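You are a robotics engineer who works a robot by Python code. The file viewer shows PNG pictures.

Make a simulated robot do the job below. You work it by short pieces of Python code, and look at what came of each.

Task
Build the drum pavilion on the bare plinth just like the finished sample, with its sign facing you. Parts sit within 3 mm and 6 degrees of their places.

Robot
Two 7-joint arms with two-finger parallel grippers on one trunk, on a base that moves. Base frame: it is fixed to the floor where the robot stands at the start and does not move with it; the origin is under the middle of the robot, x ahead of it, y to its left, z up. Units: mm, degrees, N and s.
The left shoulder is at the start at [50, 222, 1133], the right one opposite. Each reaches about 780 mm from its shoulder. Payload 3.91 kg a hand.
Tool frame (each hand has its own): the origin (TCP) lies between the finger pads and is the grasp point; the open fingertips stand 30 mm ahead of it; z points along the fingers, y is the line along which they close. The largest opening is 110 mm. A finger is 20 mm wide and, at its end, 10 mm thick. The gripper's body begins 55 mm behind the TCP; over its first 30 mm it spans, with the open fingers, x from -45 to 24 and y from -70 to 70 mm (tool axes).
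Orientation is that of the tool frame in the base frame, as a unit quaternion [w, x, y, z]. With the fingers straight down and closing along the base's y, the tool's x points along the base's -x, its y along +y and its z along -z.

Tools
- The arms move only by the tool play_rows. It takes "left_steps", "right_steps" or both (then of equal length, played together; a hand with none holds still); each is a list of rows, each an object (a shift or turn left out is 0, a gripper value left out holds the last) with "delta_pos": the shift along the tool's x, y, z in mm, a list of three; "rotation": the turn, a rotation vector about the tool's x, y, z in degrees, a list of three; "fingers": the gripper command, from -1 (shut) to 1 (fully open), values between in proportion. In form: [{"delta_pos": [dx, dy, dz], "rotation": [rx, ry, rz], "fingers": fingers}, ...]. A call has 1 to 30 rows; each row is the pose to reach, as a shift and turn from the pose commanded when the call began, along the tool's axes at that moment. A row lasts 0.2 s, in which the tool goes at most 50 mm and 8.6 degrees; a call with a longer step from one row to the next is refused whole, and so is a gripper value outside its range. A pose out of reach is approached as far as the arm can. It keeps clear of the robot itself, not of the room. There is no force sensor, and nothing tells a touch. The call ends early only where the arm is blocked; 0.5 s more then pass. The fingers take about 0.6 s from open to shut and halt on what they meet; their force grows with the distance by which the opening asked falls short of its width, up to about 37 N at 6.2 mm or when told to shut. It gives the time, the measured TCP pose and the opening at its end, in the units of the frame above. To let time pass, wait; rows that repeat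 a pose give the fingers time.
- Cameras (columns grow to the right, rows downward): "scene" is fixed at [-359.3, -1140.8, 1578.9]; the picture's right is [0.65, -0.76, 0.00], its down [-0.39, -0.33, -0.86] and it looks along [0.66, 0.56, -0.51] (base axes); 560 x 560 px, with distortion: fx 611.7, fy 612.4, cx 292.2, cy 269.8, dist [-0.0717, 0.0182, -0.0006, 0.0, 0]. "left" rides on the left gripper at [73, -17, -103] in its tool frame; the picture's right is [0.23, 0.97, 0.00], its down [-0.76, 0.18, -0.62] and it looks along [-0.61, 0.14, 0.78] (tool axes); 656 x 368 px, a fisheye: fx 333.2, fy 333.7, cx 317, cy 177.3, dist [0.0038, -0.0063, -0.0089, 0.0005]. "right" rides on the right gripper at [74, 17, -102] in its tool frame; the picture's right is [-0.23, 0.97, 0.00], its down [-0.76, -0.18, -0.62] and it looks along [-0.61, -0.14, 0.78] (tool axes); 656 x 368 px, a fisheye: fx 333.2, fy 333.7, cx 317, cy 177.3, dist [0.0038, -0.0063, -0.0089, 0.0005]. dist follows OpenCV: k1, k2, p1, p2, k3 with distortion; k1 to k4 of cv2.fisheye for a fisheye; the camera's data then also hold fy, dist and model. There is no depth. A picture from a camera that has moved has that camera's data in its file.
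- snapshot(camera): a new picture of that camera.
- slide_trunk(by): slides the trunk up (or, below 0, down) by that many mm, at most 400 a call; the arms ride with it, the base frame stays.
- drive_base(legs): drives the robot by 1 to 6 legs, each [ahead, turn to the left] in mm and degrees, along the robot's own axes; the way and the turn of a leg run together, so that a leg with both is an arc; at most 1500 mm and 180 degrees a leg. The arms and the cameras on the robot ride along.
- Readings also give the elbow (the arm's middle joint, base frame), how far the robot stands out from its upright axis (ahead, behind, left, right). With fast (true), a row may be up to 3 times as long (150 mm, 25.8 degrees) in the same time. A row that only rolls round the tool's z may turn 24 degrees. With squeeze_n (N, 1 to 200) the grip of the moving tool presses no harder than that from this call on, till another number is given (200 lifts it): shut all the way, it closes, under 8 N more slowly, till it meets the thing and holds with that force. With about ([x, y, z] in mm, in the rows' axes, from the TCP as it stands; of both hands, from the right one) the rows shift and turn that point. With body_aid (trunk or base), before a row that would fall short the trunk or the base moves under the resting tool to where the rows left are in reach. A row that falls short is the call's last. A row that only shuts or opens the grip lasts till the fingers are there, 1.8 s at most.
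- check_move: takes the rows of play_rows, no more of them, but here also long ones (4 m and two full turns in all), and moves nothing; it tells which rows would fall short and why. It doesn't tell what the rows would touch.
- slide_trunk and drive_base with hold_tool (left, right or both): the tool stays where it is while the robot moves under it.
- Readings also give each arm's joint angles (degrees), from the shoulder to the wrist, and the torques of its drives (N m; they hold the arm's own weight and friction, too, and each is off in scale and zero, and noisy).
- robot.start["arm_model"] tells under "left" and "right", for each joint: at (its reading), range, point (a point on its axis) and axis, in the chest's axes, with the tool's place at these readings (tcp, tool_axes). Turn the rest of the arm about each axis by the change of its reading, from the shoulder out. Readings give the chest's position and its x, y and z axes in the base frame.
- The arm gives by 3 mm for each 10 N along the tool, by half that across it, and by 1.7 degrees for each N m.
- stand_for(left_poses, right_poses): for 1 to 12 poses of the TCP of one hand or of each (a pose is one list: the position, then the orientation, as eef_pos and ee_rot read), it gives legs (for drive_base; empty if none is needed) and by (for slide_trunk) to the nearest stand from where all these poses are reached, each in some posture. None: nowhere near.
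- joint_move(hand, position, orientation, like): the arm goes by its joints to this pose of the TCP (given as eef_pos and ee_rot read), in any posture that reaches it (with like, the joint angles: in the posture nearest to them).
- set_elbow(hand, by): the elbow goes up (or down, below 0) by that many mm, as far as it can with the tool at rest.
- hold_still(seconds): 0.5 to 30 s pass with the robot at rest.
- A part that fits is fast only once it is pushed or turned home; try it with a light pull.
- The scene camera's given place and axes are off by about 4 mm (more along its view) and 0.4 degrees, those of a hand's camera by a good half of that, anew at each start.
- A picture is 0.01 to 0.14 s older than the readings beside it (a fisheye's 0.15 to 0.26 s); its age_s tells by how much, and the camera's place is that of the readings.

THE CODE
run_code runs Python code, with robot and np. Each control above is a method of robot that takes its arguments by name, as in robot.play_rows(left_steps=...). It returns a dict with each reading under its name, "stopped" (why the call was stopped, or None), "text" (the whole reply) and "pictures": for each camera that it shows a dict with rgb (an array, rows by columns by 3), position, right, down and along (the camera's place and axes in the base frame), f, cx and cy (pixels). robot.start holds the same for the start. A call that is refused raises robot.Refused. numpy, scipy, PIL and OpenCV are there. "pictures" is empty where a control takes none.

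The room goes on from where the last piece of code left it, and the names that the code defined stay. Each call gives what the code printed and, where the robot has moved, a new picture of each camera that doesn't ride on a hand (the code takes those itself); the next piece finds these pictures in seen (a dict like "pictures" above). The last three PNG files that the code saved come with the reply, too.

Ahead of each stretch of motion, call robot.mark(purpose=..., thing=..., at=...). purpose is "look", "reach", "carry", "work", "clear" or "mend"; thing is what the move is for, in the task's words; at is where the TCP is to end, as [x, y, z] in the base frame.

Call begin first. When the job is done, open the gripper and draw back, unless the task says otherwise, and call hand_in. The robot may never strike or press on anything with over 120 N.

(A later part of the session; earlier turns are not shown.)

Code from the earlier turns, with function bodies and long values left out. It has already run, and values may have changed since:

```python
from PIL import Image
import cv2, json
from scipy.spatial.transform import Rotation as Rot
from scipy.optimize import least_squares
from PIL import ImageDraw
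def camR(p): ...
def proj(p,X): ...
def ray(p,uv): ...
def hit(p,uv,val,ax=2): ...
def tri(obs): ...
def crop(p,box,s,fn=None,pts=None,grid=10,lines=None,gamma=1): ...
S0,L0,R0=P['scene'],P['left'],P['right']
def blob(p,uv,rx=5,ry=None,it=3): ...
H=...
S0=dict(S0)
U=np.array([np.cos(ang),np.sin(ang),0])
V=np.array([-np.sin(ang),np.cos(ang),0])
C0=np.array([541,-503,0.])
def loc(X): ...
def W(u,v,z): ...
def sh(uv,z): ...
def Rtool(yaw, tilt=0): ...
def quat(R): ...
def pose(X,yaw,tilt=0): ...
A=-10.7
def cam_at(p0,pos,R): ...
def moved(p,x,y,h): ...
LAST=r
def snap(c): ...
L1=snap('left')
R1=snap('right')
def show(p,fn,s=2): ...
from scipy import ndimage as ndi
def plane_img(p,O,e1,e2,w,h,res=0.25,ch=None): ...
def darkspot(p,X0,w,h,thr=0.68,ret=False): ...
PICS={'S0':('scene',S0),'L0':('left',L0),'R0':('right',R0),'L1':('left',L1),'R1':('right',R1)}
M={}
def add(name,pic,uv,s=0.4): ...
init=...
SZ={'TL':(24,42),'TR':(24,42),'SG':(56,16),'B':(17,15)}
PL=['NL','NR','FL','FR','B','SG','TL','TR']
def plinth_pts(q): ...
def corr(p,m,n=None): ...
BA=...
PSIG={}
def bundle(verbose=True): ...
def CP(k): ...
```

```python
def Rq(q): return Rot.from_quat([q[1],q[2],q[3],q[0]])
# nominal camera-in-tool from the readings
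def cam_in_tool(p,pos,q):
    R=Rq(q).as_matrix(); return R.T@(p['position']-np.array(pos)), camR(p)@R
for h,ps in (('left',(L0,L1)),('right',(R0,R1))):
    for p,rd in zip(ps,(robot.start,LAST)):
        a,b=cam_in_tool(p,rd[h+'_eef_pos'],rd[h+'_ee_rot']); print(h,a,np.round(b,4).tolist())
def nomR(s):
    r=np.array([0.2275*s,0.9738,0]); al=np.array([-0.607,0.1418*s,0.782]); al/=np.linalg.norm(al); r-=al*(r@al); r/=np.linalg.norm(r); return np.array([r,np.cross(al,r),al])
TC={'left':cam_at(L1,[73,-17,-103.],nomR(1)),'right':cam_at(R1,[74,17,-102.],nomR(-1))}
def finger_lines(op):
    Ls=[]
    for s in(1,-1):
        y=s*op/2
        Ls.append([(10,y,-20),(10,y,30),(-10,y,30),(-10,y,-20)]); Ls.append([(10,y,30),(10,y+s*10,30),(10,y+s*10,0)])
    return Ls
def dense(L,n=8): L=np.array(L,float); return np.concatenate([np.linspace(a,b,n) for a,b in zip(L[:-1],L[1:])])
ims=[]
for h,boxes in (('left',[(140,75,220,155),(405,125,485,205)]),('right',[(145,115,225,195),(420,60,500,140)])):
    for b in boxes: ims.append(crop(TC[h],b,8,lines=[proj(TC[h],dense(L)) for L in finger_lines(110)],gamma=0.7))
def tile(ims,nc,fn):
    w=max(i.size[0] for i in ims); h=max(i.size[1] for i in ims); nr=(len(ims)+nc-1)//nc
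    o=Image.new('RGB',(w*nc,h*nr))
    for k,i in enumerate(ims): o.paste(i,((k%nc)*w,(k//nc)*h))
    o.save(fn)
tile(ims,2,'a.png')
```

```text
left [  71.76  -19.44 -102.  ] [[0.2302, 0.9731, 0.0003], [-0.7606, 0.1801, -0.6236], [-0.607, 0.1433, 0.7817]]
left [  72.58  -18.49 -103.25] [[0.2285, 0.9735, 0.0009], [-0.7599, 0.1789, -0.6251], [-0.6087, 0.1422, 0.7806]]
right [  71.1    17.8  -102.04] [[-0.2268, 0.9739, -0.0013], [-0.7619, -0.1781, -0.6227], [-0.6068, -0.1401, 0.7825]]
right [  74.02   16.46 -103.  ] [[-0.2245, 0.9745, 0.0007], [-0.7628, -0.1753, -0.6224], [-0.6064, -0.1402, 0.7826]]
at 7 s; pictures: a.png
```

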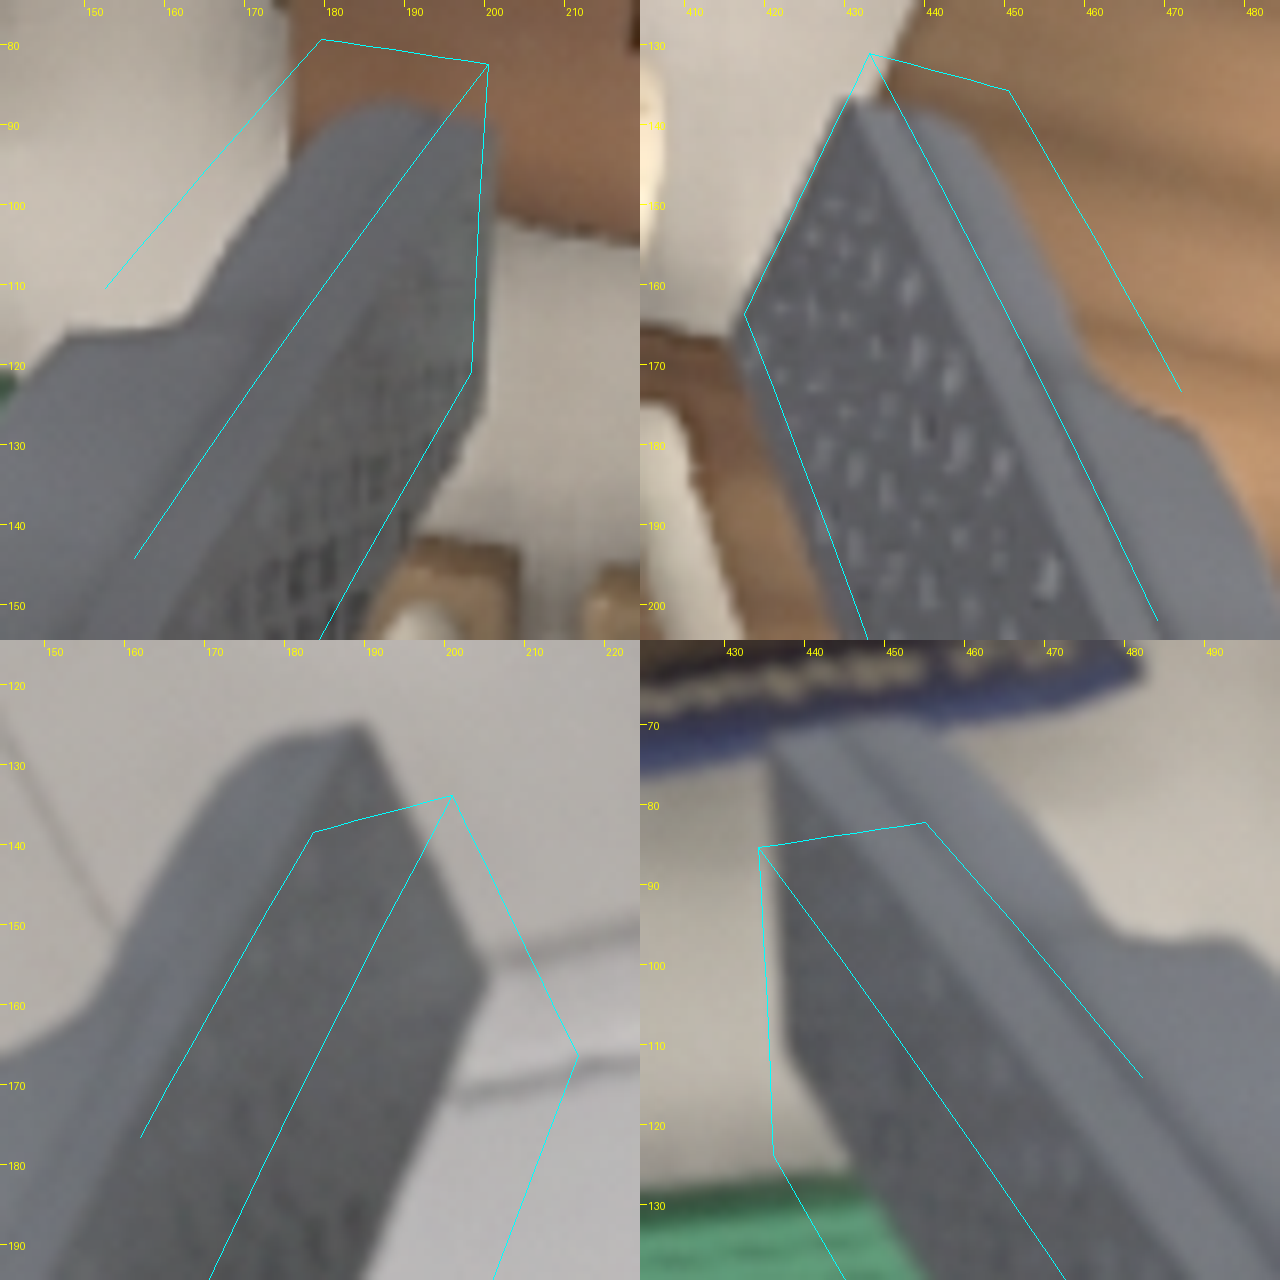

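```python
NOM={'left':(np.array([73,-17.3,-102.6]),nomR(1)),'right':(np.array([73.6,17.2,-102.4]),nomR(-1))}
def tcp_from_pic(h,p):
    t,Rc=NOM[h]; R=Rot.from_matrix(camR(p).T@Rc); return p['position']-R.apply(t),R
def fuse(h,p,rd):
    a,Ra=tcp_from_pic(h,p); b=np.array(rd[h+'_eef_pos']); Rb=Rq(rd[h+'_ee_rot'])
    return (a+b)/2, Rot.concatenate([Ra,Rb]).mean()
def at_tcp(h,p,pos,R):
    t,Rc=NOM[h]; q=cam_at(p,pos+R.apply(t),Rc@R.as_matrix().T); q['tcp']=(pos,R); return q
for k,h,p,rd in (('L0','left',L0,robot.start),('R0','right',R0,robot.start),('L1','left',L1,LAST),('R1','right',R1,LAST)):
    PICS[k]=(h,at_tcp(h,p,*fuse(h,p,rd)))
TC={'left':cam_at(L1,*NOM['left']),'right':cam_at(R1,*NOM['right'])}
FOBS={'left':[((1,-1),110,(201.7,90)),((-1,-1),110,(200,126)),((1,1),110,(430,136.5)),((-1,1),110,(415.6,168.5))],
'right':[((1,-1),110,(190,124.3)),((-1,-1),110,(205.8,157)),((1,1),110,(435.6,72)),((-1,1),110,(437.8,110.5))]}
BA['f']=np.array([10,0,30.])
def bundle(verbose=True):
    cams=['scene','left','right']; pics=[k for k in PICS if PICS[k][0]!='scene']; pts=[k for k in M if k not in PL and len(M[k])>1]
    for k in pts:
        if k not in BA['X']: BA['X'][k]=tri([(CP(p),M[k][p][0]) for p in M[k]])[0]
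    x0=np.concatenate([BA['q']]+[BA['m'][c] for c in cams]+[BA['f']]+[BA['n'].get(k,np.zeros(6)) for k in pics]+[BA['X'][k] for k in pts])
    def unpack(x):
        q=x[:10]; m={c:x[10+7*i:17+7*i] for i,c in enumerate(cams)}; o=34
        n={k:x[o+6*i:o+6*i+6] for i,k in enumerate(pics)}; o+=6*len(pics)
        X={k:x[o+3*i:o+3*i+3] for i,k in enumerate(pts)}
        return q,m,n,X,x[31:34]
    byp={pic:[k for k in PL+pts if pic in M.get(k,{})] for pic in PICS}
    def res(x,det=False):
        q,m,n,X,f=unpack(x); X=dict(X); X.update(plinth_pts(q)); out=[]; D={}
        for pic,(c,p) in PICS.items():
            ks=byp[pic]
            if not ks: continue
            e=proj(corr(p,m[c],n.get(pic)),[X[k] for k in ks])-np.array([M[k][pic][0] for k in ks])
            D[pic]=dict(zip(ks,e)); out.append((e/np.array([M[k][pic][1] for k in ks])[:,None]).ravel())
        out.append(m['scene']/[4,4,6,.4,.4,.4,.05])
        for c in('left','right'):
            out.append(m[c]/[3,3,4,.3,.3,.3,.05])
            e=proj(corr(TC[c],m[c]),[(s[0]*f[0],s[1]*(op/2+f[1]),f[2]) for s,op,uv in FOBS[c]])-np.array([o[2] for o in FOBS[c]]); out.append(e.ravel()/0.7); D['f'+c]=dict(enumerate(e))
        out.append((f-[10,0,30])/[.7,.4,.7])
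        for k in pics: out.append(n[k]/PSIG.get(k,np.array([.7,.7,.7,.07,.07,.07])))
        return D if det else np.concatenate(out)
    s=least_squares(res,x0,loss='soft_l1',f_scale=2.5)
    q,m,n,X,f=unpack(s.x); BA.update(q=q,m=m,n=n,f=f); BA['X'].update(X); BA['X'].update(plinth_pts(q))
    sd=np.sqrt(np.diag(np.linalg.inv(s.jac.T@s.jac)))
    if verbose:
        print('cost',round(s.cost,1),len(s.fun)-len(x0),'finger',f); print('q',q,'sd',sd[:4])
        for i,c in enumerate(cams): print(c,m[c],'sd',sd[10+7*i:16+7*i])
        D=res(s.x,True)
        for k in D:
            if verbose==True or k in verbose: print(k,n.get(k,''),'worst',max((round(float(np.abs(e).max()),2),j) for j,e in D[k].items()))
bundle()
```

```text
cost 15.6 98 finger [ 9.55  0.06 29.95]
q [ 535.3  -502.28  806.37  -10.76   36.02   68.18   24.16  -62.06  -62.06  -72.13] sd [1.12 0.65 1.59 0.11]
scene [ 0.09 -0.05  1.2  -0.17 -0.24 -0.08  0.  ] sd [3.1  3.11 3.26 0.13 0.14 0.17]
left [ 0.93 -1.98 -3.68 -0.06 -0.1   0.06 -0.01] sd [0.41 0.65 1.23 0.17 0.12 0.09]
right [ 2.36  3.13  9.2  -0.1  -0.06  0.03 -0.  ] sd [0.38 0.63 1.16 0.16 0.12 0.1 ]
S0  worst (0.37, 'matNL')
L0 [-0.15 -0.06  0.12 -0.   -0.   -0.02] worst (0.32, 'p2top')
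R0 [ 0.03 -0.39 -0.25  0.    0.01 -0.06] worst (0.29, 'beatop')
L1 [ 0.21  0.45  0.11  0.02 -0.02  0.01] worst (0.36, 'TL')
R1 [-0.09  0.01  0.02 -0.01  0.    0.05] worst (0.45, 'beatop')
fleft  worst (1.13, 3)
fright  worst (0.58, 3)
at 7 s; pictures: none, as the robot has not moved
```

```python
def setframe():
    global C0,U,V,A,ZP
    q=BA['q']; A=q[3]; a=np.radians(A); U=np.array([np.cos(a),np.sin(a),0]); V=np.array([-np.sin(a),np.cos(a),0]); C0=np.array([q[0],q[1],0]); ZP=q[2]
setframe()
Z=np.array([0,0,1.])
def T(*o):
    X,e=tri([(CP(k),np.array(uv,float)) for k,uv in o]); return loc(X),np.abs(e).max()
print('far tip R',T(('S0',(280.3,271.5)),('L1',(385.1,109.1))),'far tip L',T(('S0',(277.3,269.5)),('L1',(392.4,110.1))))
print('near tip',T(('S0',(258,279.4)),('L1',(404.7,65.5))),T(('S0',(241.8,267.8)),('L1',(450.7,79.6))))
print('near foot',T(('S0',(260.3,293.6)),('L1',(396,57.3))),T(('S0',(244.2,282.2)),('L1',(440,70))))
print('holder corner',T(('S0',(264,300.3)),('L1',(384.2,53.6))),T(('S0',(248,288.5)),('L1',(427.8,66.3))))
def ortho(p,c,plane,w,h,res=0.15,gamma=1,grid=10,lines=None):
    # c in local coords; plane 'uv' (top), 'uz' (side), 'vz' (front)
    e1,e2,i1,i2,s1,s2={'uv':(-V,-U,1,0,-1,-1),'uz':(U,-Z,0,2,1,-1),'vz':(-V,-Z,1,2,-1,-1)}[plane]
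    a,X=plane_img(p,W(*c),e1,e2,w,h,res)
    if gamma!=1: a=(255*(a/255.)**gamma).astype(np.uint8)
    im=Image.fromarray(a); d=ImageDraw.Draw(im,'RGBA')
    fx=lambda t:(s1*(t-c[i1])+w/2)/res; fy=lambda t:(s2*(t-c[i2])+h/2)/res
    for t in np.arange(np.ceil((c[i1]-w/2)/grid)*grid,c[i1]+w/2,grid):
        d.line([(fx(t),0),(fx(t),h/res)],fill=(0,255,255,60)); d.text((fx(t)+2,2),'%d'%t,fill=(255,255,0))
    for t in np.arange(np.ceil((c[i2]-h/2)/grid)*grid,c[i2]+h/2,grid):
        d.line([(0,fy(t)),(w/res,fy(t))],fill=(0,255,255,60)); d.text((2,fy(t)+1),'%d'%t,fill=(255,255,0))
    return im
tile([ortho(CP('S0'),(-40,190,815),'uz',90,70),ortho(CP('L1'),(-40,190,815),'uz',90,70),ortho(CP('S0'),(-40,256,815),'uz',90,70),ortho(CP('L1'),(-40,256,815),'uz',90,70)],2,'a.png')
ortho(CP('L1'),(10,220,836),'uv',160,200,0.2).save('b.png')
for k in BA['X']: print(k,loc(BA['X'][k]))
```

```text
far tip R (array([ -5.91, 189.74, 841.81]), np.float64(0.1)) far tip L (array([ -7.87, 198.64, 843.93]), np.float64(0.1))
near tip (array([-67.58, 194.72, 841.33]), np.float64(0.3)) (array([-68.4 , 257.64, 843.94]), np.float64(0.1))
near foot (array([-63.99, 193.24, 801.65]), np.float64(0.5)) (array([-64.59, 257.92, 802.2 ]), np.float64(0.5))
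holder corner (array([-62.02, 180.57, 788.66]), np.float64(0.1)) (array([-61.94, 245.09, 789.48]), np.float64(0.1))
dometop [ -52.11 -154.99  852.17]
roofhole [ 160.61 -186.46  844.87]
matNL [-91.35 298.68 786.49]
matNR [ -92.47 -300.13  786.01]
p1top [148.66  75.2  926.13]
p2top [148.93  28.98 925.69]
p3top [148.78 -17.45 925.94]
beatop [ -52.04 -270.01  864.98]
NL [-36.02  68.18 806.37]
NR [-36.02 -68.18 806.37]
FL [ 36.02  68.18 806.37]
FR [ 36.02 -68.18 806.37]
TL [ -0.    24.16 806.37]
TR [  0.   -24.16 806.37]
SG [-62.06  -0.   806.37]
B [-62.06 -72.13 806.37]
at 7 s; pictures: a.png, b.png
```

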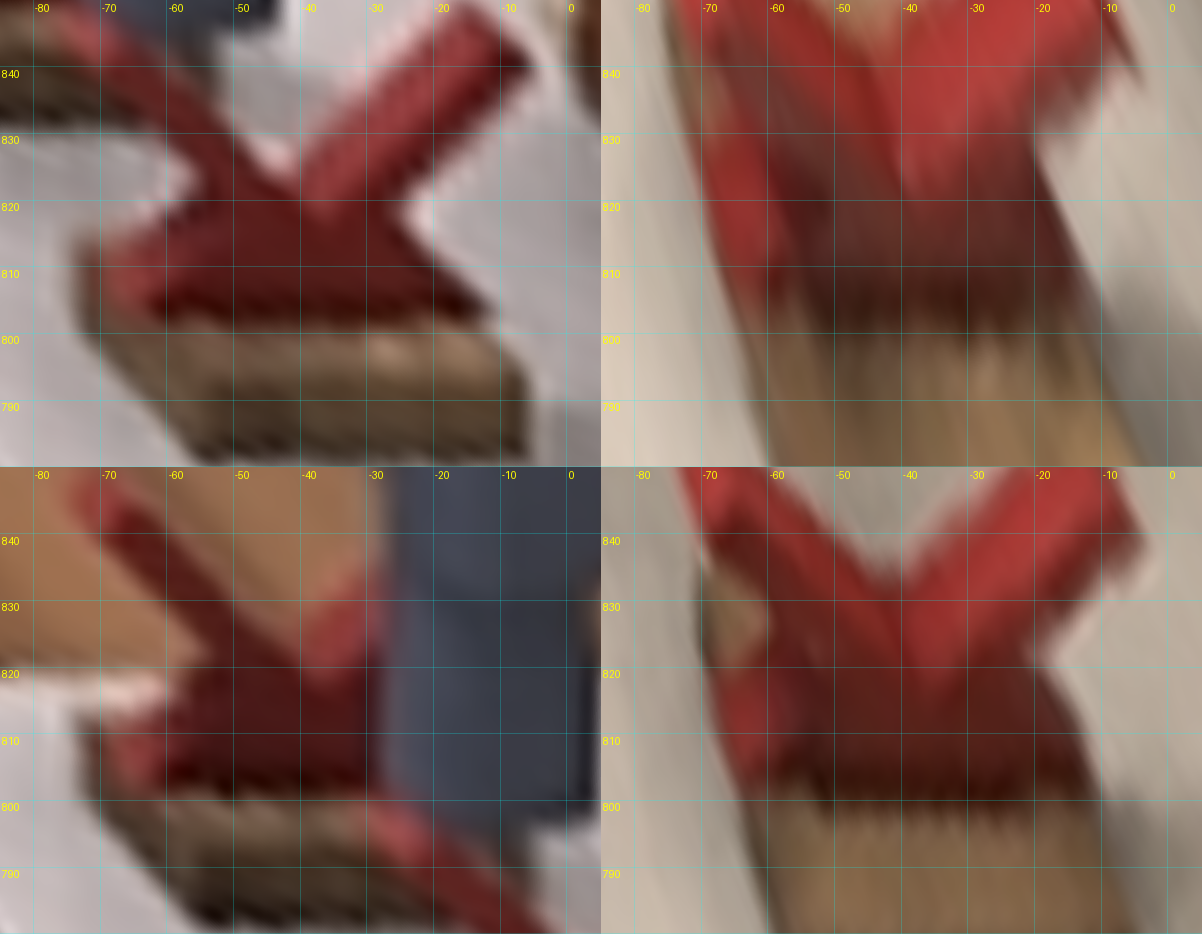

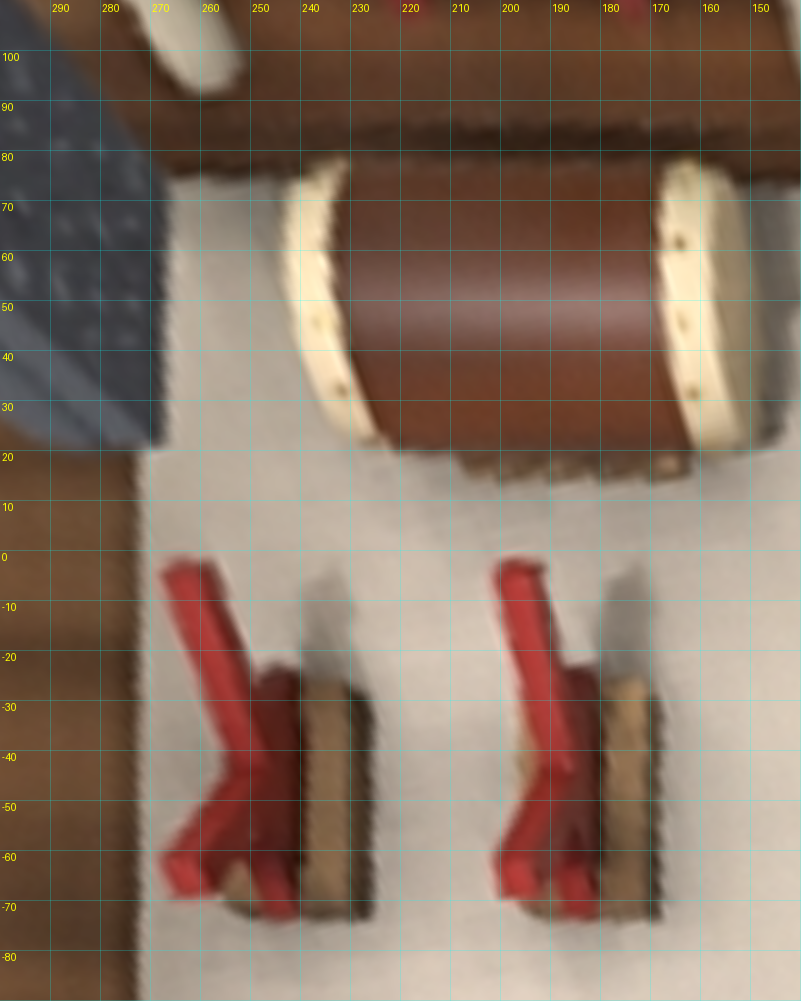

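```python
from scipy.spatial.transform import Slerp
CMD={}
for h,k in (('left','L1'),('right','R1')):
    pos,R=PICS[k][1]['tcp']; CMD[h]=[pos+BA['n'][k][:3],Rtool(-11.48),110.]
LOG=[]
def fv(op): return float(np.clip(op/55.-1,-1,1))
def plan(h,wps,v=40,w=7,acc=14,smooth=18):
    # wps: list of (pos, R or None, opening or None); returns list of (pos,R,opening)
    P_=[CMD[h][0]];R_=[CMD[h][1]];O_=[CMD[h][2]]
    for wp in wps:
        P_.append(np.array(wp[0],float)); R_.append(wp[1] if len(wp)>1 and wp[1] is not None else R_[-1]); O_.append(wp[2] if len(wp)>2 and wp[2] is not None else O_[-1])
    s=[0]
    for i in range(1,len(P_)):
        s.append(s[-1]+max(np.linalg.norm(P_[i]-P_[i-1]),np.degrees((R_[i-1].inv()*R_[i]).magnitude())*v/w,1e-3))
    s=np.array(s); Ltot=s[-1]; P_=np.array(P_); sl=Slerp(s,Rot.concatenate(R_))
    n=1
    while True:
        st=np.minimum(np.minimum(acc*(np.arange(n)+.7),acc*(np.arange(n)[::-1]+.5)),v)
        if st.sum()>=Ltot: break
        n+=1
    t=np.cumsum(st)/st.sum()*Ltot; t[-1]=Ltot; out=[]
    for x in t:
        k=min(smooth,x,Ltot-x); xs=np.linspace(x-k,x+k,15)
        out.append((np.array([np.interp(xs,s,P_[:,j]).mean() for j in range(3)]),sl(min(x,Ltot)),float(np.interp(x,s,O_))))
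    return out
def rows_of(h,path):
    p0,R0_,_=CMD[h]
    return [dict(delta_pos=[float(x) for x in R0_.inv().apply(p-p0)],rotation=[float(x) for x in np.degrees((R0_.inv()*R).as_rotvec())],fingers=fv(o)) for p,R,o in path]
def play(left=None,right=None,check=False,**kw):
    global LAST
    d={h:list(p) for h,p in (('left',left),('right',right)) if p}
    n=max(len(p) for p in d.values())
    for h in d: d[h]+= [d[h][-1]]*(n-len(d[h]))
    args={h+'_steps':rows_of(h,p) for h,p in d.items()}
    if check:
        r=robot.check_move(**args); print(n,'rows:',r['text']); return r
    r=robot.play_rows(**args,**kw); LAST=r
    for h in d:
        CMD[h]=list(d[h][-1]); e=np.array(r[h+'_eef_pos'])-CMD[h][0]; er=np.degrees((Rq(r[h+'_ee_rot'])*CMD[h][1].inv()).as_rotvec())
        print(h,'t',r['time_s'],'rows',n,'at',loc(r[h+'_eef_pos']),'err',np.array([e@U,e@V,e[2]]),'rot err',er,'open',r[h+'_opening'],'j',r[h+'_joint angles'],'tq',r[h+'_joint torques'])
    if r['stopped']: print('STOPPED',r['stopped'],r['text'])
    LOG.append(({h:list(CMD[h]) for h in CMD},r))
    return r
def shot(h,name):
    p=snap(h)
    if h=='scene': PICS[name]=(h,p); return p
    pos,R=fuse(h,p,LAST); q=at_tcp(h,p,pos,R); q['cmd']=list(CMD[h]); q['raw']=p; PICS[name]=(h,q)
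    e=pos-CMD[h][0]; print(name,'tcp',loc(pos),'minus cmd',np.array([e@U,e@V,e[2]]),np.degrees((R*CMD[h][1].inv()).as_rotvec()))
    return q
RD=Rtool(A)
pth=plan('left',[(W(-45,185,945),RD,50),(W(-37,194,885),RD,34)])
play(left=pth,check=True)
robot.mark(purpose='reach',thing='first trestle',at=W(-37,194,834).tolist())
play(left=pth)
show(shot('left','L2'),'l.png')
```

```text
10 rows: every row is in reach
left t 10.0 rows 10 at [-37.69 196.8  886.4 ] err [-0.69  2.8   1.4 ] rot err [ 0.23 -0.02 -0.03] open 34.0 j [94.5, 33.2, -106.6, 122.1, -94.3, 76.2, -90.5] tq [15.86, 0.84, 4.62, 0.5, 0.02, 0.0, -0.07]
L2 tcp [-37.29 196.18 885.82] minus cmd [-0.29  2.18  0.82] [ 0.2   0.01 -0.03]
at 10 s; pictures: scene, l.png
```

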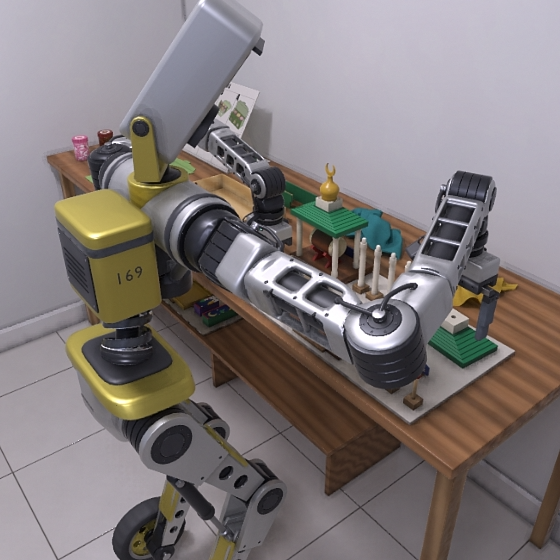

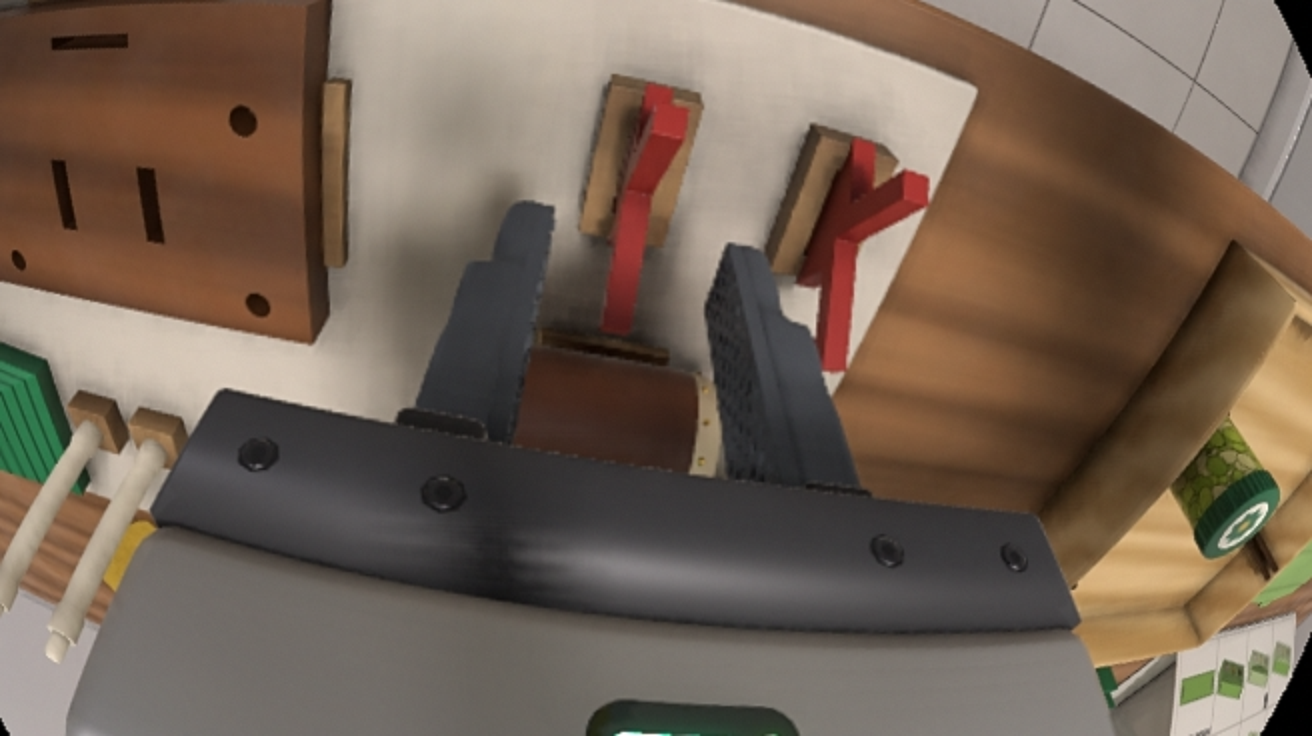

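```python
def auto(pic,keys,s=0.25,thr=0.68):
    p=CP(pic)
    for k in keys:
        X=BA['X'][k]
        for it in range(2):
            o=darkspot(p,X,*SZ.get(k,(20,18)),thr=thr)
            if o is None: break
            X=hit(p,o[0],ZP)[0]
        if o is None: print(k,'none'); continue
        print(pic,k,o[0],'off',loc(X)-loc(BA['X'][k]),np.round(o[1],1)); add(k,pic,o[0],s)
auto('L2',['NL','FL','FR','TL','TR','SG'])
crop(L2:=PICS['L2'][1],(240,25,400,185),7,'a.png')
crop(L2,(370,30,500,200),7,'b.png')
```

```text
L2 NL [120.93  60.12] off [0.35 2.31 0.  ] [10.8 10.6]
L2 FL [128.51 152.13] off [0.59 2.3  0.  ] [10.8 10.6]
L2 FR [  8.75 129.69] off [1.06 1.83 0.  ] [10.8 10.8]
L2 TL [ 74.69 102.64] off [0.61 2.1  0.  ] [31.   9.2]
L2 TR [31.4  97.18] off [0.67 2.11 0.  ] [31.   9.2]
L2 SG [42.93 20.6 ] off [0.53 1.89 0.  ] [ 4.8 41. ]
at 10 s; pictures: a.png, b.png
```

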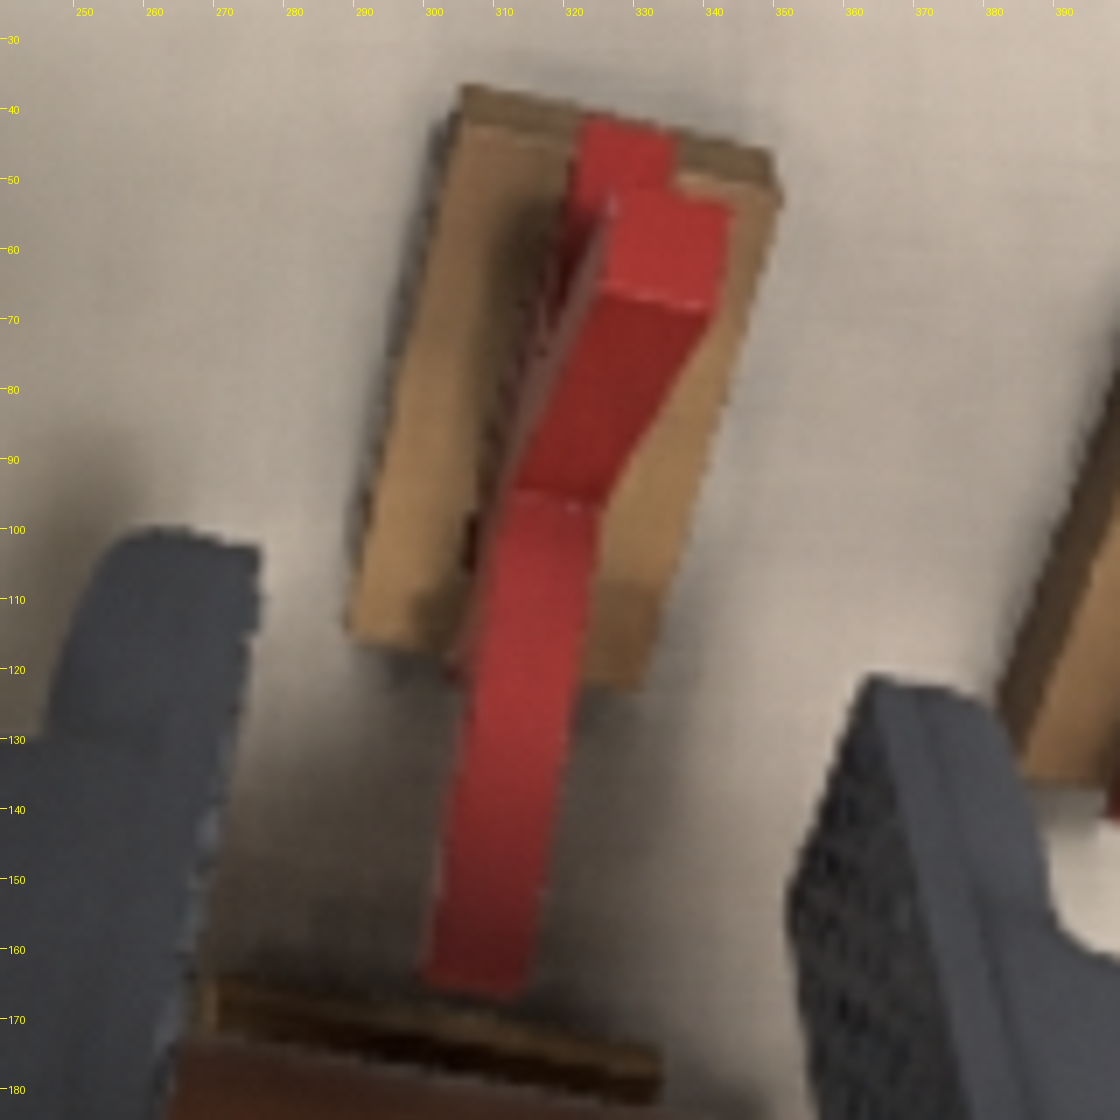

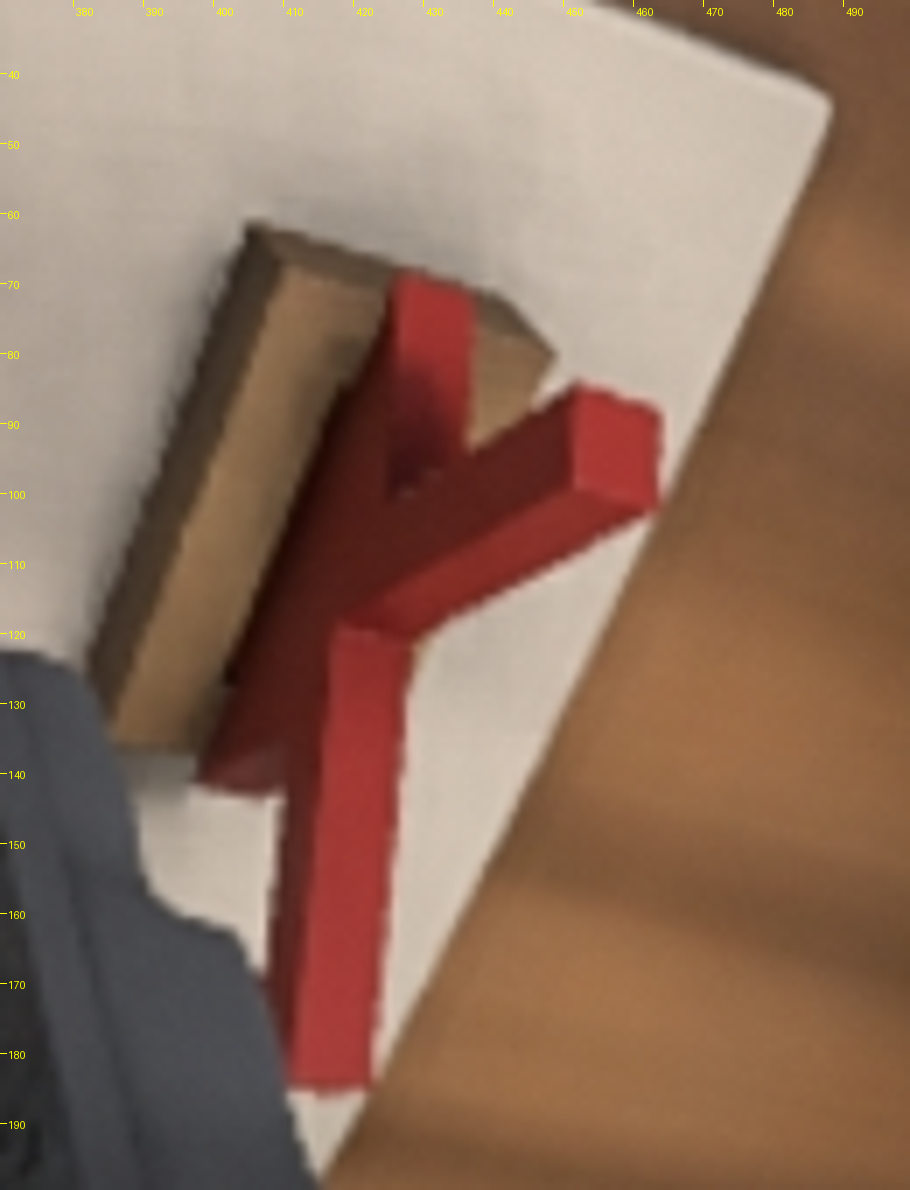

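```python
add('matNL','L2',(488.3,43.8),0.7)
FOBS['left']+=[((1,-1),34,(276.8,102.5)),((1,1),34,(363.5,120.7)),((-1,1),34,(351.7,151.7))]
bundle(['L1','L2','fleft']); setframe()
# trestle features: (kind, side u, side v)
TO={0:{'L2':[('foot',-1,-1,(322.8,40.9)),('foot',-1,1,(335.8,43.5)),('out',-1,-1,(327.6,51.4)),('out',-1,1,(344.2,53.8)),('top',-1,-1,(325.5,65.9)),('top',-1,1,(341.5,68.6)),('vee',0,-1,(312.8,94.1)),('vee',0,1,(325.6,96.4)),('top',1,-1,(299.6,164.8)),('top',1,1,(314.9,167.4))],
 'L1':[('out',1,-1,(385.1,109.1)),('top',1,1,(392.4,110.1)),('foot',-1,0,(396,57.3)),('foot',1,-1,(382.3,93))],'S0':[('out',1,-1,(280.3,271.5)),('top',1,1,(277.3,269.5)),('foot',1,-1,(278.2,286))]},
 1:{'L2':[('foot',-1,-1,(425.9,67.8)),('foot',-1,1,(437.1,71.4)),('out',-1,-1,(451.6,83.8)),('out',-1,1,(463.9,87.9)),('top',-1,-1,(451.4,99.2)),('top',-1,1,(463.5,102.5)),('vee',0,-1,(416.9,118.4)),('vee',0,1,(428.8,121.2)),('top',1,1,(422.8,185.6)),('foot',1,-1,(397.1,141.1))],
 'L1':[('foot',-1,0,(440,70)),('out',-1,1,(454.3,77.6))]}}
def trpt(s,k,i,j):
    a,z={'foot':(s[0],0),'out':(s[1],s[2]),'top':(s[3],s[4]),'vee':(0,s[5])}[k]; return np.array([i*a,j*s[6]/2,z])
def rs(x):
    s=x[:7]; o=[]
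    for t in (0,1):
        u,v,yw=x[8+3*t:11+3*t]
        for pic,L in TO[t].items():
            for k,i,j,uv in L:
                q=Rot.from_euler('z',yw,degrees=True).apply(trpt(s,k,i,j))+[u,v,x[7]]
                o.append((proj(CP(pic),W(*q))[0]-uv)*(1 if pic=='L2' else .7))
    return np.concatenate(o)
s=least_squares(rs,[26,32,39,26,44,18,8,802,-37,194,0,-37,258,0],loss='soft_l1'); print(s.x,np.abs(s.fun).max(),s.fun.std()); TRS=s.x
```

```text
cost 49.1 118 finger [10.05  3.68 30.35]
q [ 531.08 -500.78  814.73  -10.7    36.01   68.06   24.09  -61.96  -62.01  -72.  ] sd [0.97 0.54 1.59 0.1 ]
scene [-0.78 -2.05 -1.42 -0.01 -0.36 -0.1  -0.  ] sd [3.09 3.16 3.19 0.14 0.13 0.17]
left [  0.4   -0.89 -12.93  -0.15   0.04   0.1   -0.01] sd [0.35 0.61 1.45 0.13 0.1  0.08]
right [ 2.41  4.48  0.41 -0.14 -0.02  0.01  0.  ] sd [0.4  0.64 1.28 0.15 0.11 0.09]
L1 [ 0.27  1.05  0.05  0.05 -0.02  0.05] worst (0.36, 'TL')
L2 [-0.29 -0.77  0.02 -0.02  0.01 -0.06] worst (0.26, 'matNL')
fleft  worst (1.82, 4)
[ 27.63  33.77  38.93  28.31  45.17  15.96   7.66 809.01 -37.35 195.2    0.14 -37.46 260.19   0.56] 0.9707642264978631 0.4091585429244395
at 10 s; pictures: none, as the robot has not moved
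```

```python
p=snap('left'); old=PICS['L2'][1]['raw']
print(p['age_s'],old['age_s'],p['position'],old['position'],np.abs(p['rgb'].astype(float)-old['rgb']).mean())
tile([crop(old,(240,25,400,185),4),crop(p,(240,25,400,185),4)],2,'a.png')
```

```text
0.249 0.249 [ 460.7 -306.9  987.9] [ 460.7 -306.9  987.9] 5.793740610639802
at 10 s; pictures: a.png
```

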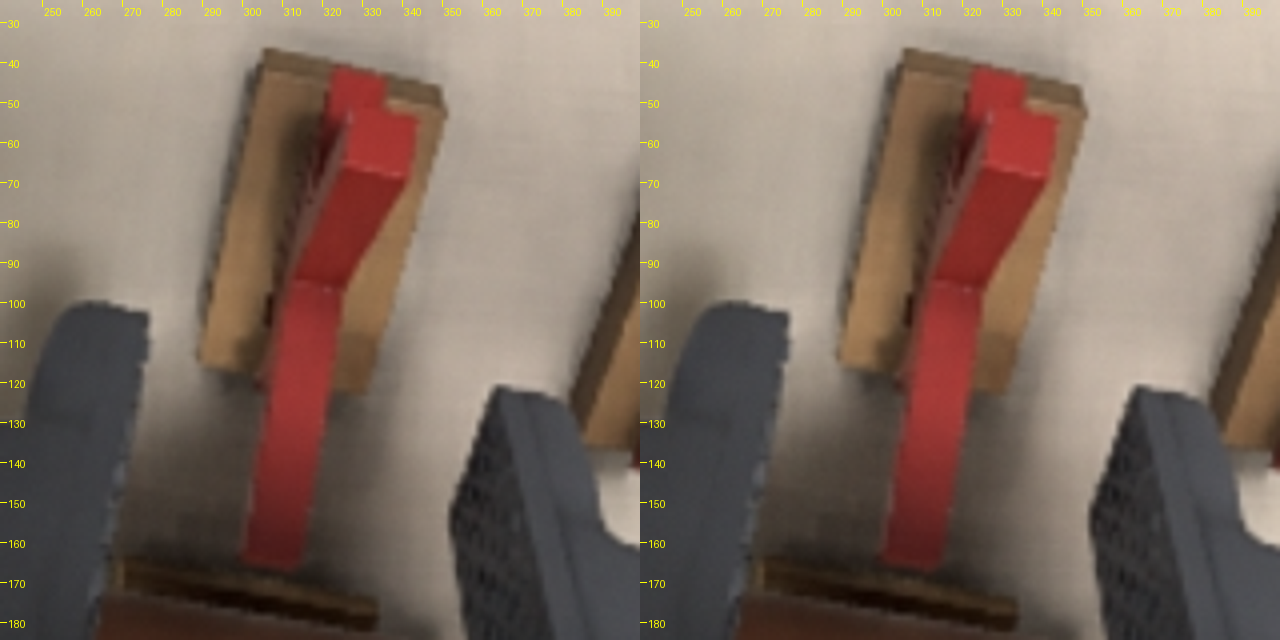

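```python
r=robot.hold_still(seconds=0.5); print(r['text'])
p=snap('left'); print(p['age_s'],p['position'],loc(r['left_eef_pos']),loc(tcp_from_pic('left',p)[0]))
tile([crop(old,(240,25,400,185),4),crop(p,(240,25,400,185),4)],2,'a.png')
q=corr(TC['left'],np.array([0.93,-1.98,-3.68,-0.06,-0.1,0.06]))
crop(p,(190,85,440,265),5,'b.png',lines=[proj(q,dense(L)) for L in finger_lines(34)],gamma=0.6)
```

```text
time_s: 10.5
left_eef_pos: [535.0, -301.9, 886.4]
left_ee_rot: [0.0, 0.094, 0.996, 0.002]
left_opening: 34.0
left_joint angles: [94.5, 33.2, -106.6, 122.2, -94.3, 76.2, -90.5]
left_joint torques: [16.29, 0.71, 4.89, 0.82, 0.02, 0.07, -0.17]
left_elbow: [569.9, -24.6, 1145.5]
right_eef_pos: [420.6, -807.4, 1041.1]
right_ee_rot: [0.0, 0.1, 0.995, 0.0]
right_opening: 110.1
right_joint angles: [48.2, 91.6, -29.1, 114.0, -81.0, 107.0, -155.7]
right_joint torques: [6.29, 7.74, 6.73, -0.74, 0.04, 0.02, 0.04]
right_elbow: [146.9, -848.0, 1145.1]
trunk travel left (down, up): [-375.0, 107.0]
robot x, y, heading: [188.7, -327.7, -11.4]
stands out: [379.0, 293.0, 434.0, 579.0]
chest position: [188.7, -326.8, 1130.3]
chest axes: [[0.9802, -0.1979, 0.0], [0.1979, 0.9802, 0.0], [0.0, 0.0, 1.0]]
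0.224 [ 460.7 -306.8  987.9] [-33.07 196.15 886.4 ] [-32.3  195.   885.23]
at 11 s; pictures: scene, a.png, b.png
```

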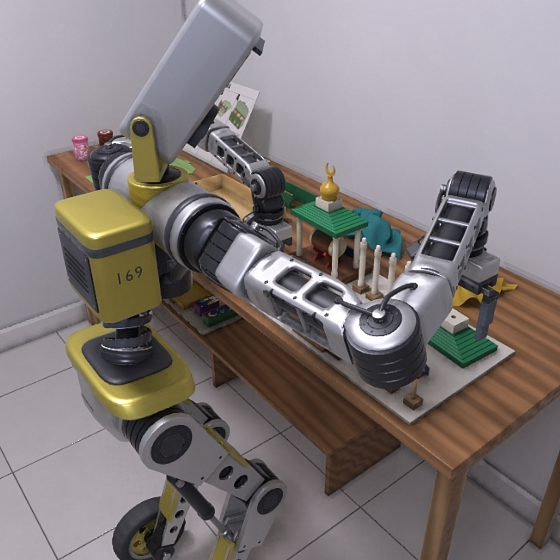

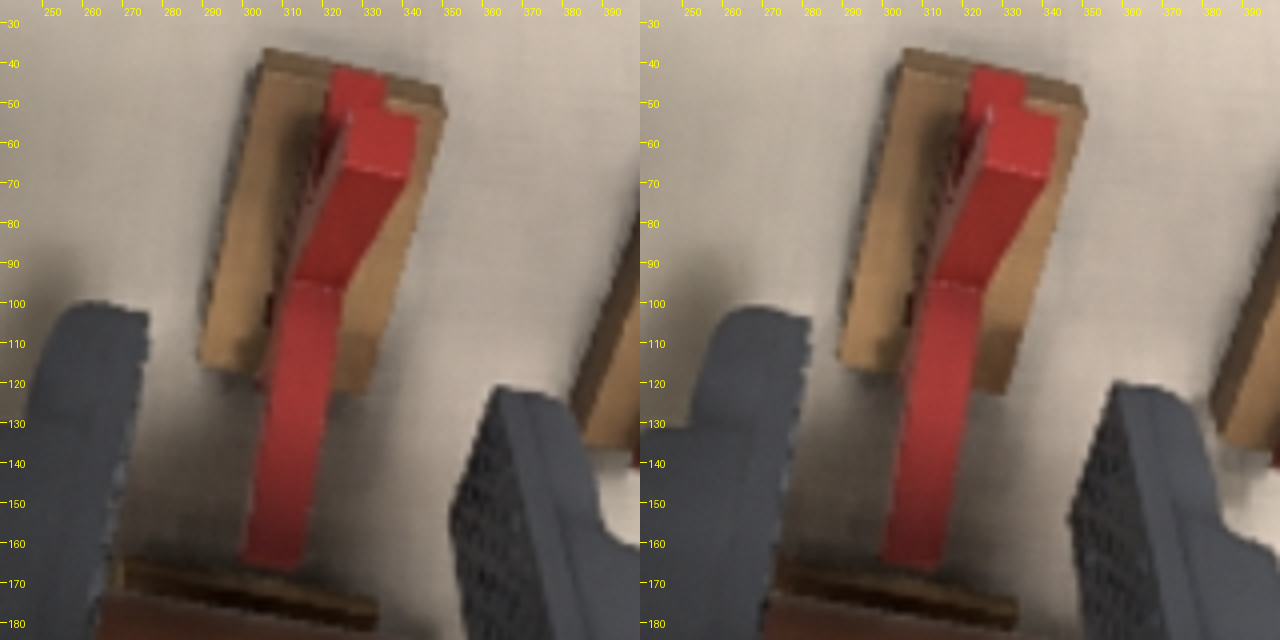

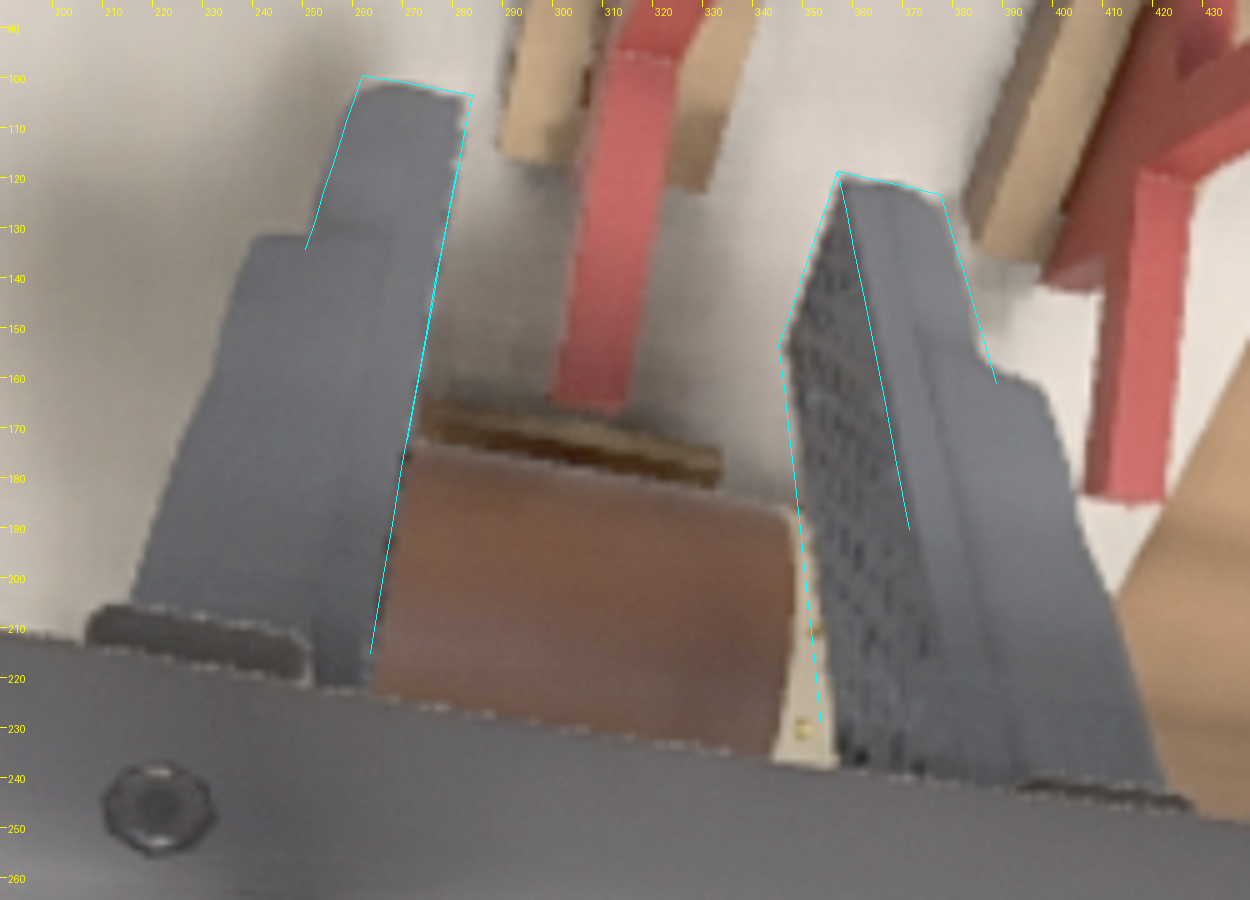

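```python
FOBS['left']=FOBS['left'][:4]+[((1,-1),34,(282.2,103.6)),((1,1),34,(357.8,119.7)),((-1,1),34,(346.8,153.5))]
bundle(['L1','L2','fleft']); setframe()
s=least_squares(rs,TRS,loss='soft_l1'); print(s.x,np.abs(s.fun).max(),s.fun.std()); TRS=s.x
def tcp_of(k):
    pos,R=PICS[k][1]['tcp']; n=BA['n'].get(k,np.zeros(6)); t=R.apply(NOM[PICS[k][0]][0]); dR=Rot.from_rotvec(np.radians(n[3:]))
    return pos+t+n[:3]-dR.apply(t), dR*R
print(loc(tcp_of('L2')[0]),loc(CMD['left'][0]))
```

```text
cost 21.5 118 finger [ 9.69  0.63 30.01]
q [ 535.16 -501.37  807.34  -10.7    36.11   68.26   24.16  -62.12  -62.17  -72.16] sd [0.83 0.55 1.3  0.1 ]
scene [ 0.28 -0.21 -0.5  -0.13 -0.28 -0.08 -0.  ] sd [3.08 3.11 3.19 0.13 0.13 0.17]
left [ 0.69 -1.92 -5.11 -0.11 -0.02  0.08 -0.01] sd [0.31 0.57 1.06 0.13 0.1  0.08]
right [ 2.23  3.26  7.8  -0.14  0.    0.02  0.  ] sd [0.37 0.6  0.94 0.14 0.11 0.09]
L1 [ 0.24  0.83  0.29  0.03 -0.02  0.04] worst (0.35, 'TL')
L2 [-0.27 -1.09 -0.19 -0.01  0.01 -0.06] worst (0.27, 'matNL')
fleft  worst (1.17, 3)
[ 27.71  33.87  39.13  28.39  45.42  16.06   7.69 801.28 -37.34 195.8    0.11 -37.45 260.98   0.53] 0.9633671024925832 0.4172932502250291
[-36.87 194.12 885.61] [-36.52 193.16 885.  ]
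at 11 s; pictures: none, as the robot has not moved
```

```python
def grip(h,op,**kw):
    return play(**{h:[(CMD[h][0],CMD[h][1],op)]},**kw)
RD=Rtool(A)
tgt=W(-37.0,195.0,832.5)
pth=plan('left',[(tgt,RD,24)],v=25,acc=10)
play(left=pth+[(tgt,RD,0)],squeeze_n=25)
robot.hold_still(seconds=0.5)
g=shot('left','L3'); crop(g,(170,10,470,250),4,'a.png')
```

```text
left t 12.7 rows 6 at [-36.96 195.2  834.3 ] err [0.04 0.2  1.8 ] rot err [ 0.09 -0.24  0.04] open 7.6 j [88.3, 31.9, -110.8, 119.4, -102.6, 72.0, -89.6] tq [15.14, 1.0, 4.05, 1.19, -0.03, -0.12, -0.16]
L3 tcp [-37.37 195.63 834.17] minus cmd [-0.37  0.63  1.67] [ 0.06 -0.21  0.06]
at 13 s; pictures: scene, a.png
```

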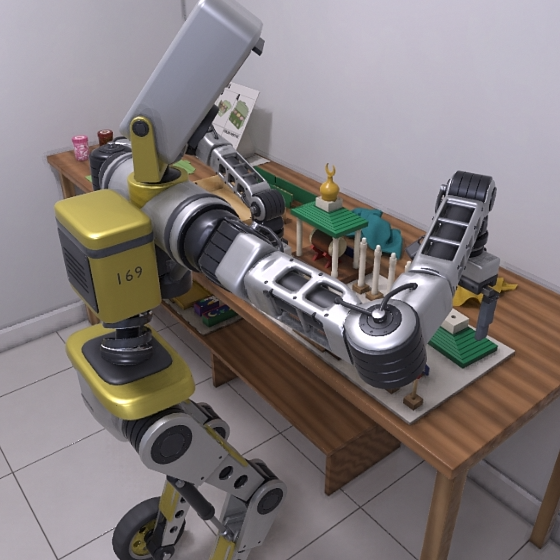

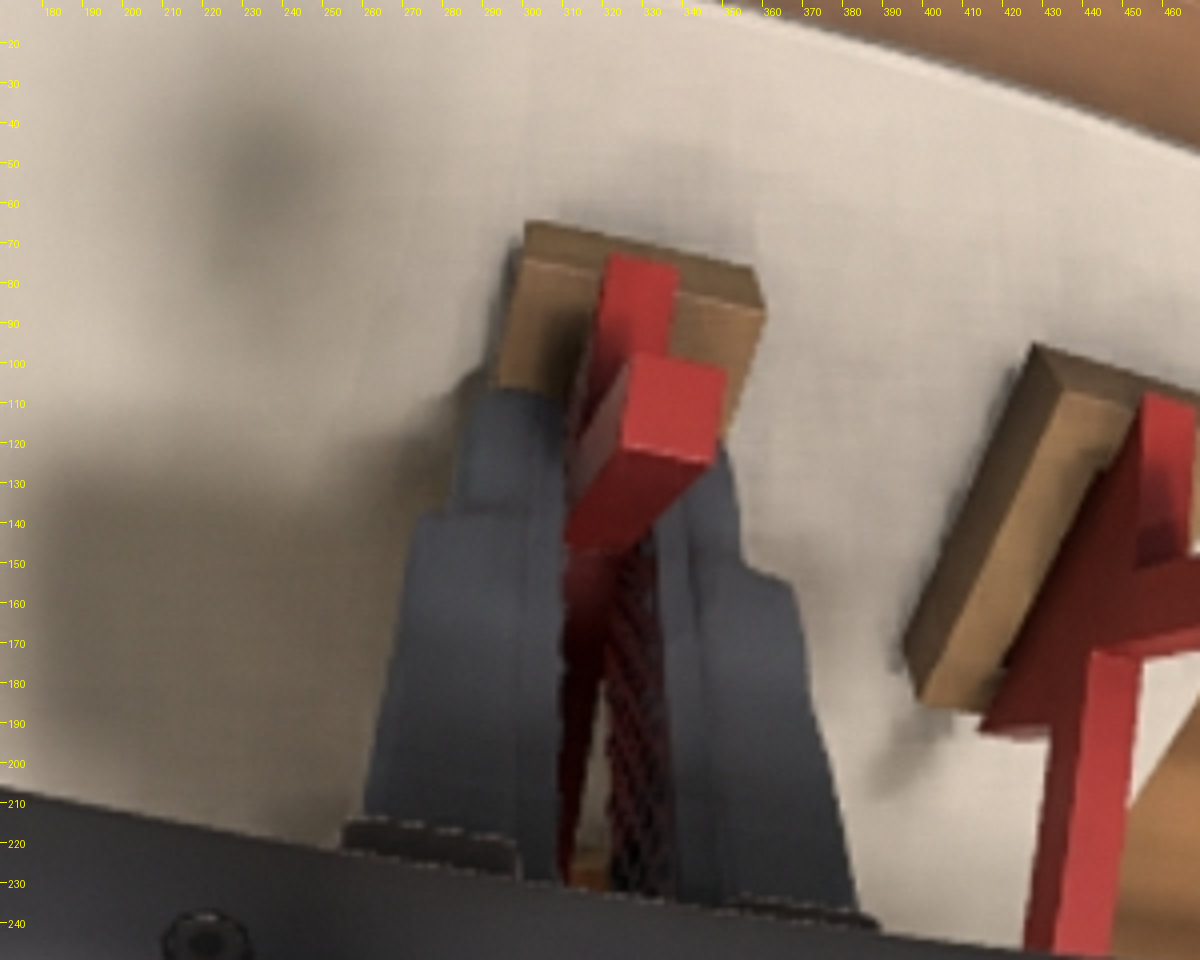

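```python
robot.mark(purpose='carry',thing='first trestle',at=W(0,-24,839).tolist())
pth=plan('left',[(W(-37,195,878),),(W(-25,120,890),),(W(0,-10,882),),(W(0.3,-24.7,862),)],v=40,acc=10)
play(left=pth)
LAST=robot.hold_still(seconds=0.5)
g=shot('left','L4'); g2=shot('right','R2')
show(g,'l.png'); crop(g2,(500,0,656,110),8,'r.png')
```

```text
left t 15.9 rows 11 at [ -0.34 -26.56 860.9 ] err [-0.64 -1.86 -1.1 ] rot err [ 0.09 -0.24 -0.08] open 7.7 j [86.1, -9.9, -102.2, 76.7, -91.2, 78.0, -92.2] tq [18.55, 0.47, 5.05, 0.74, -0.09, -0.07, -0.09]
L4 tcp [ -0.61 -25.85 861.18] minus cmd [-0.91 -1.15 -0.82] [ 0.05 -0.28 -0.1 ]
R2 tcp [ -56.01 -322.29 1041.31] minus cmd [0.4  0.35 0.03] [-0.    0.03  0.05]
at 16 s; pictures: scene, l.png, r.png
```

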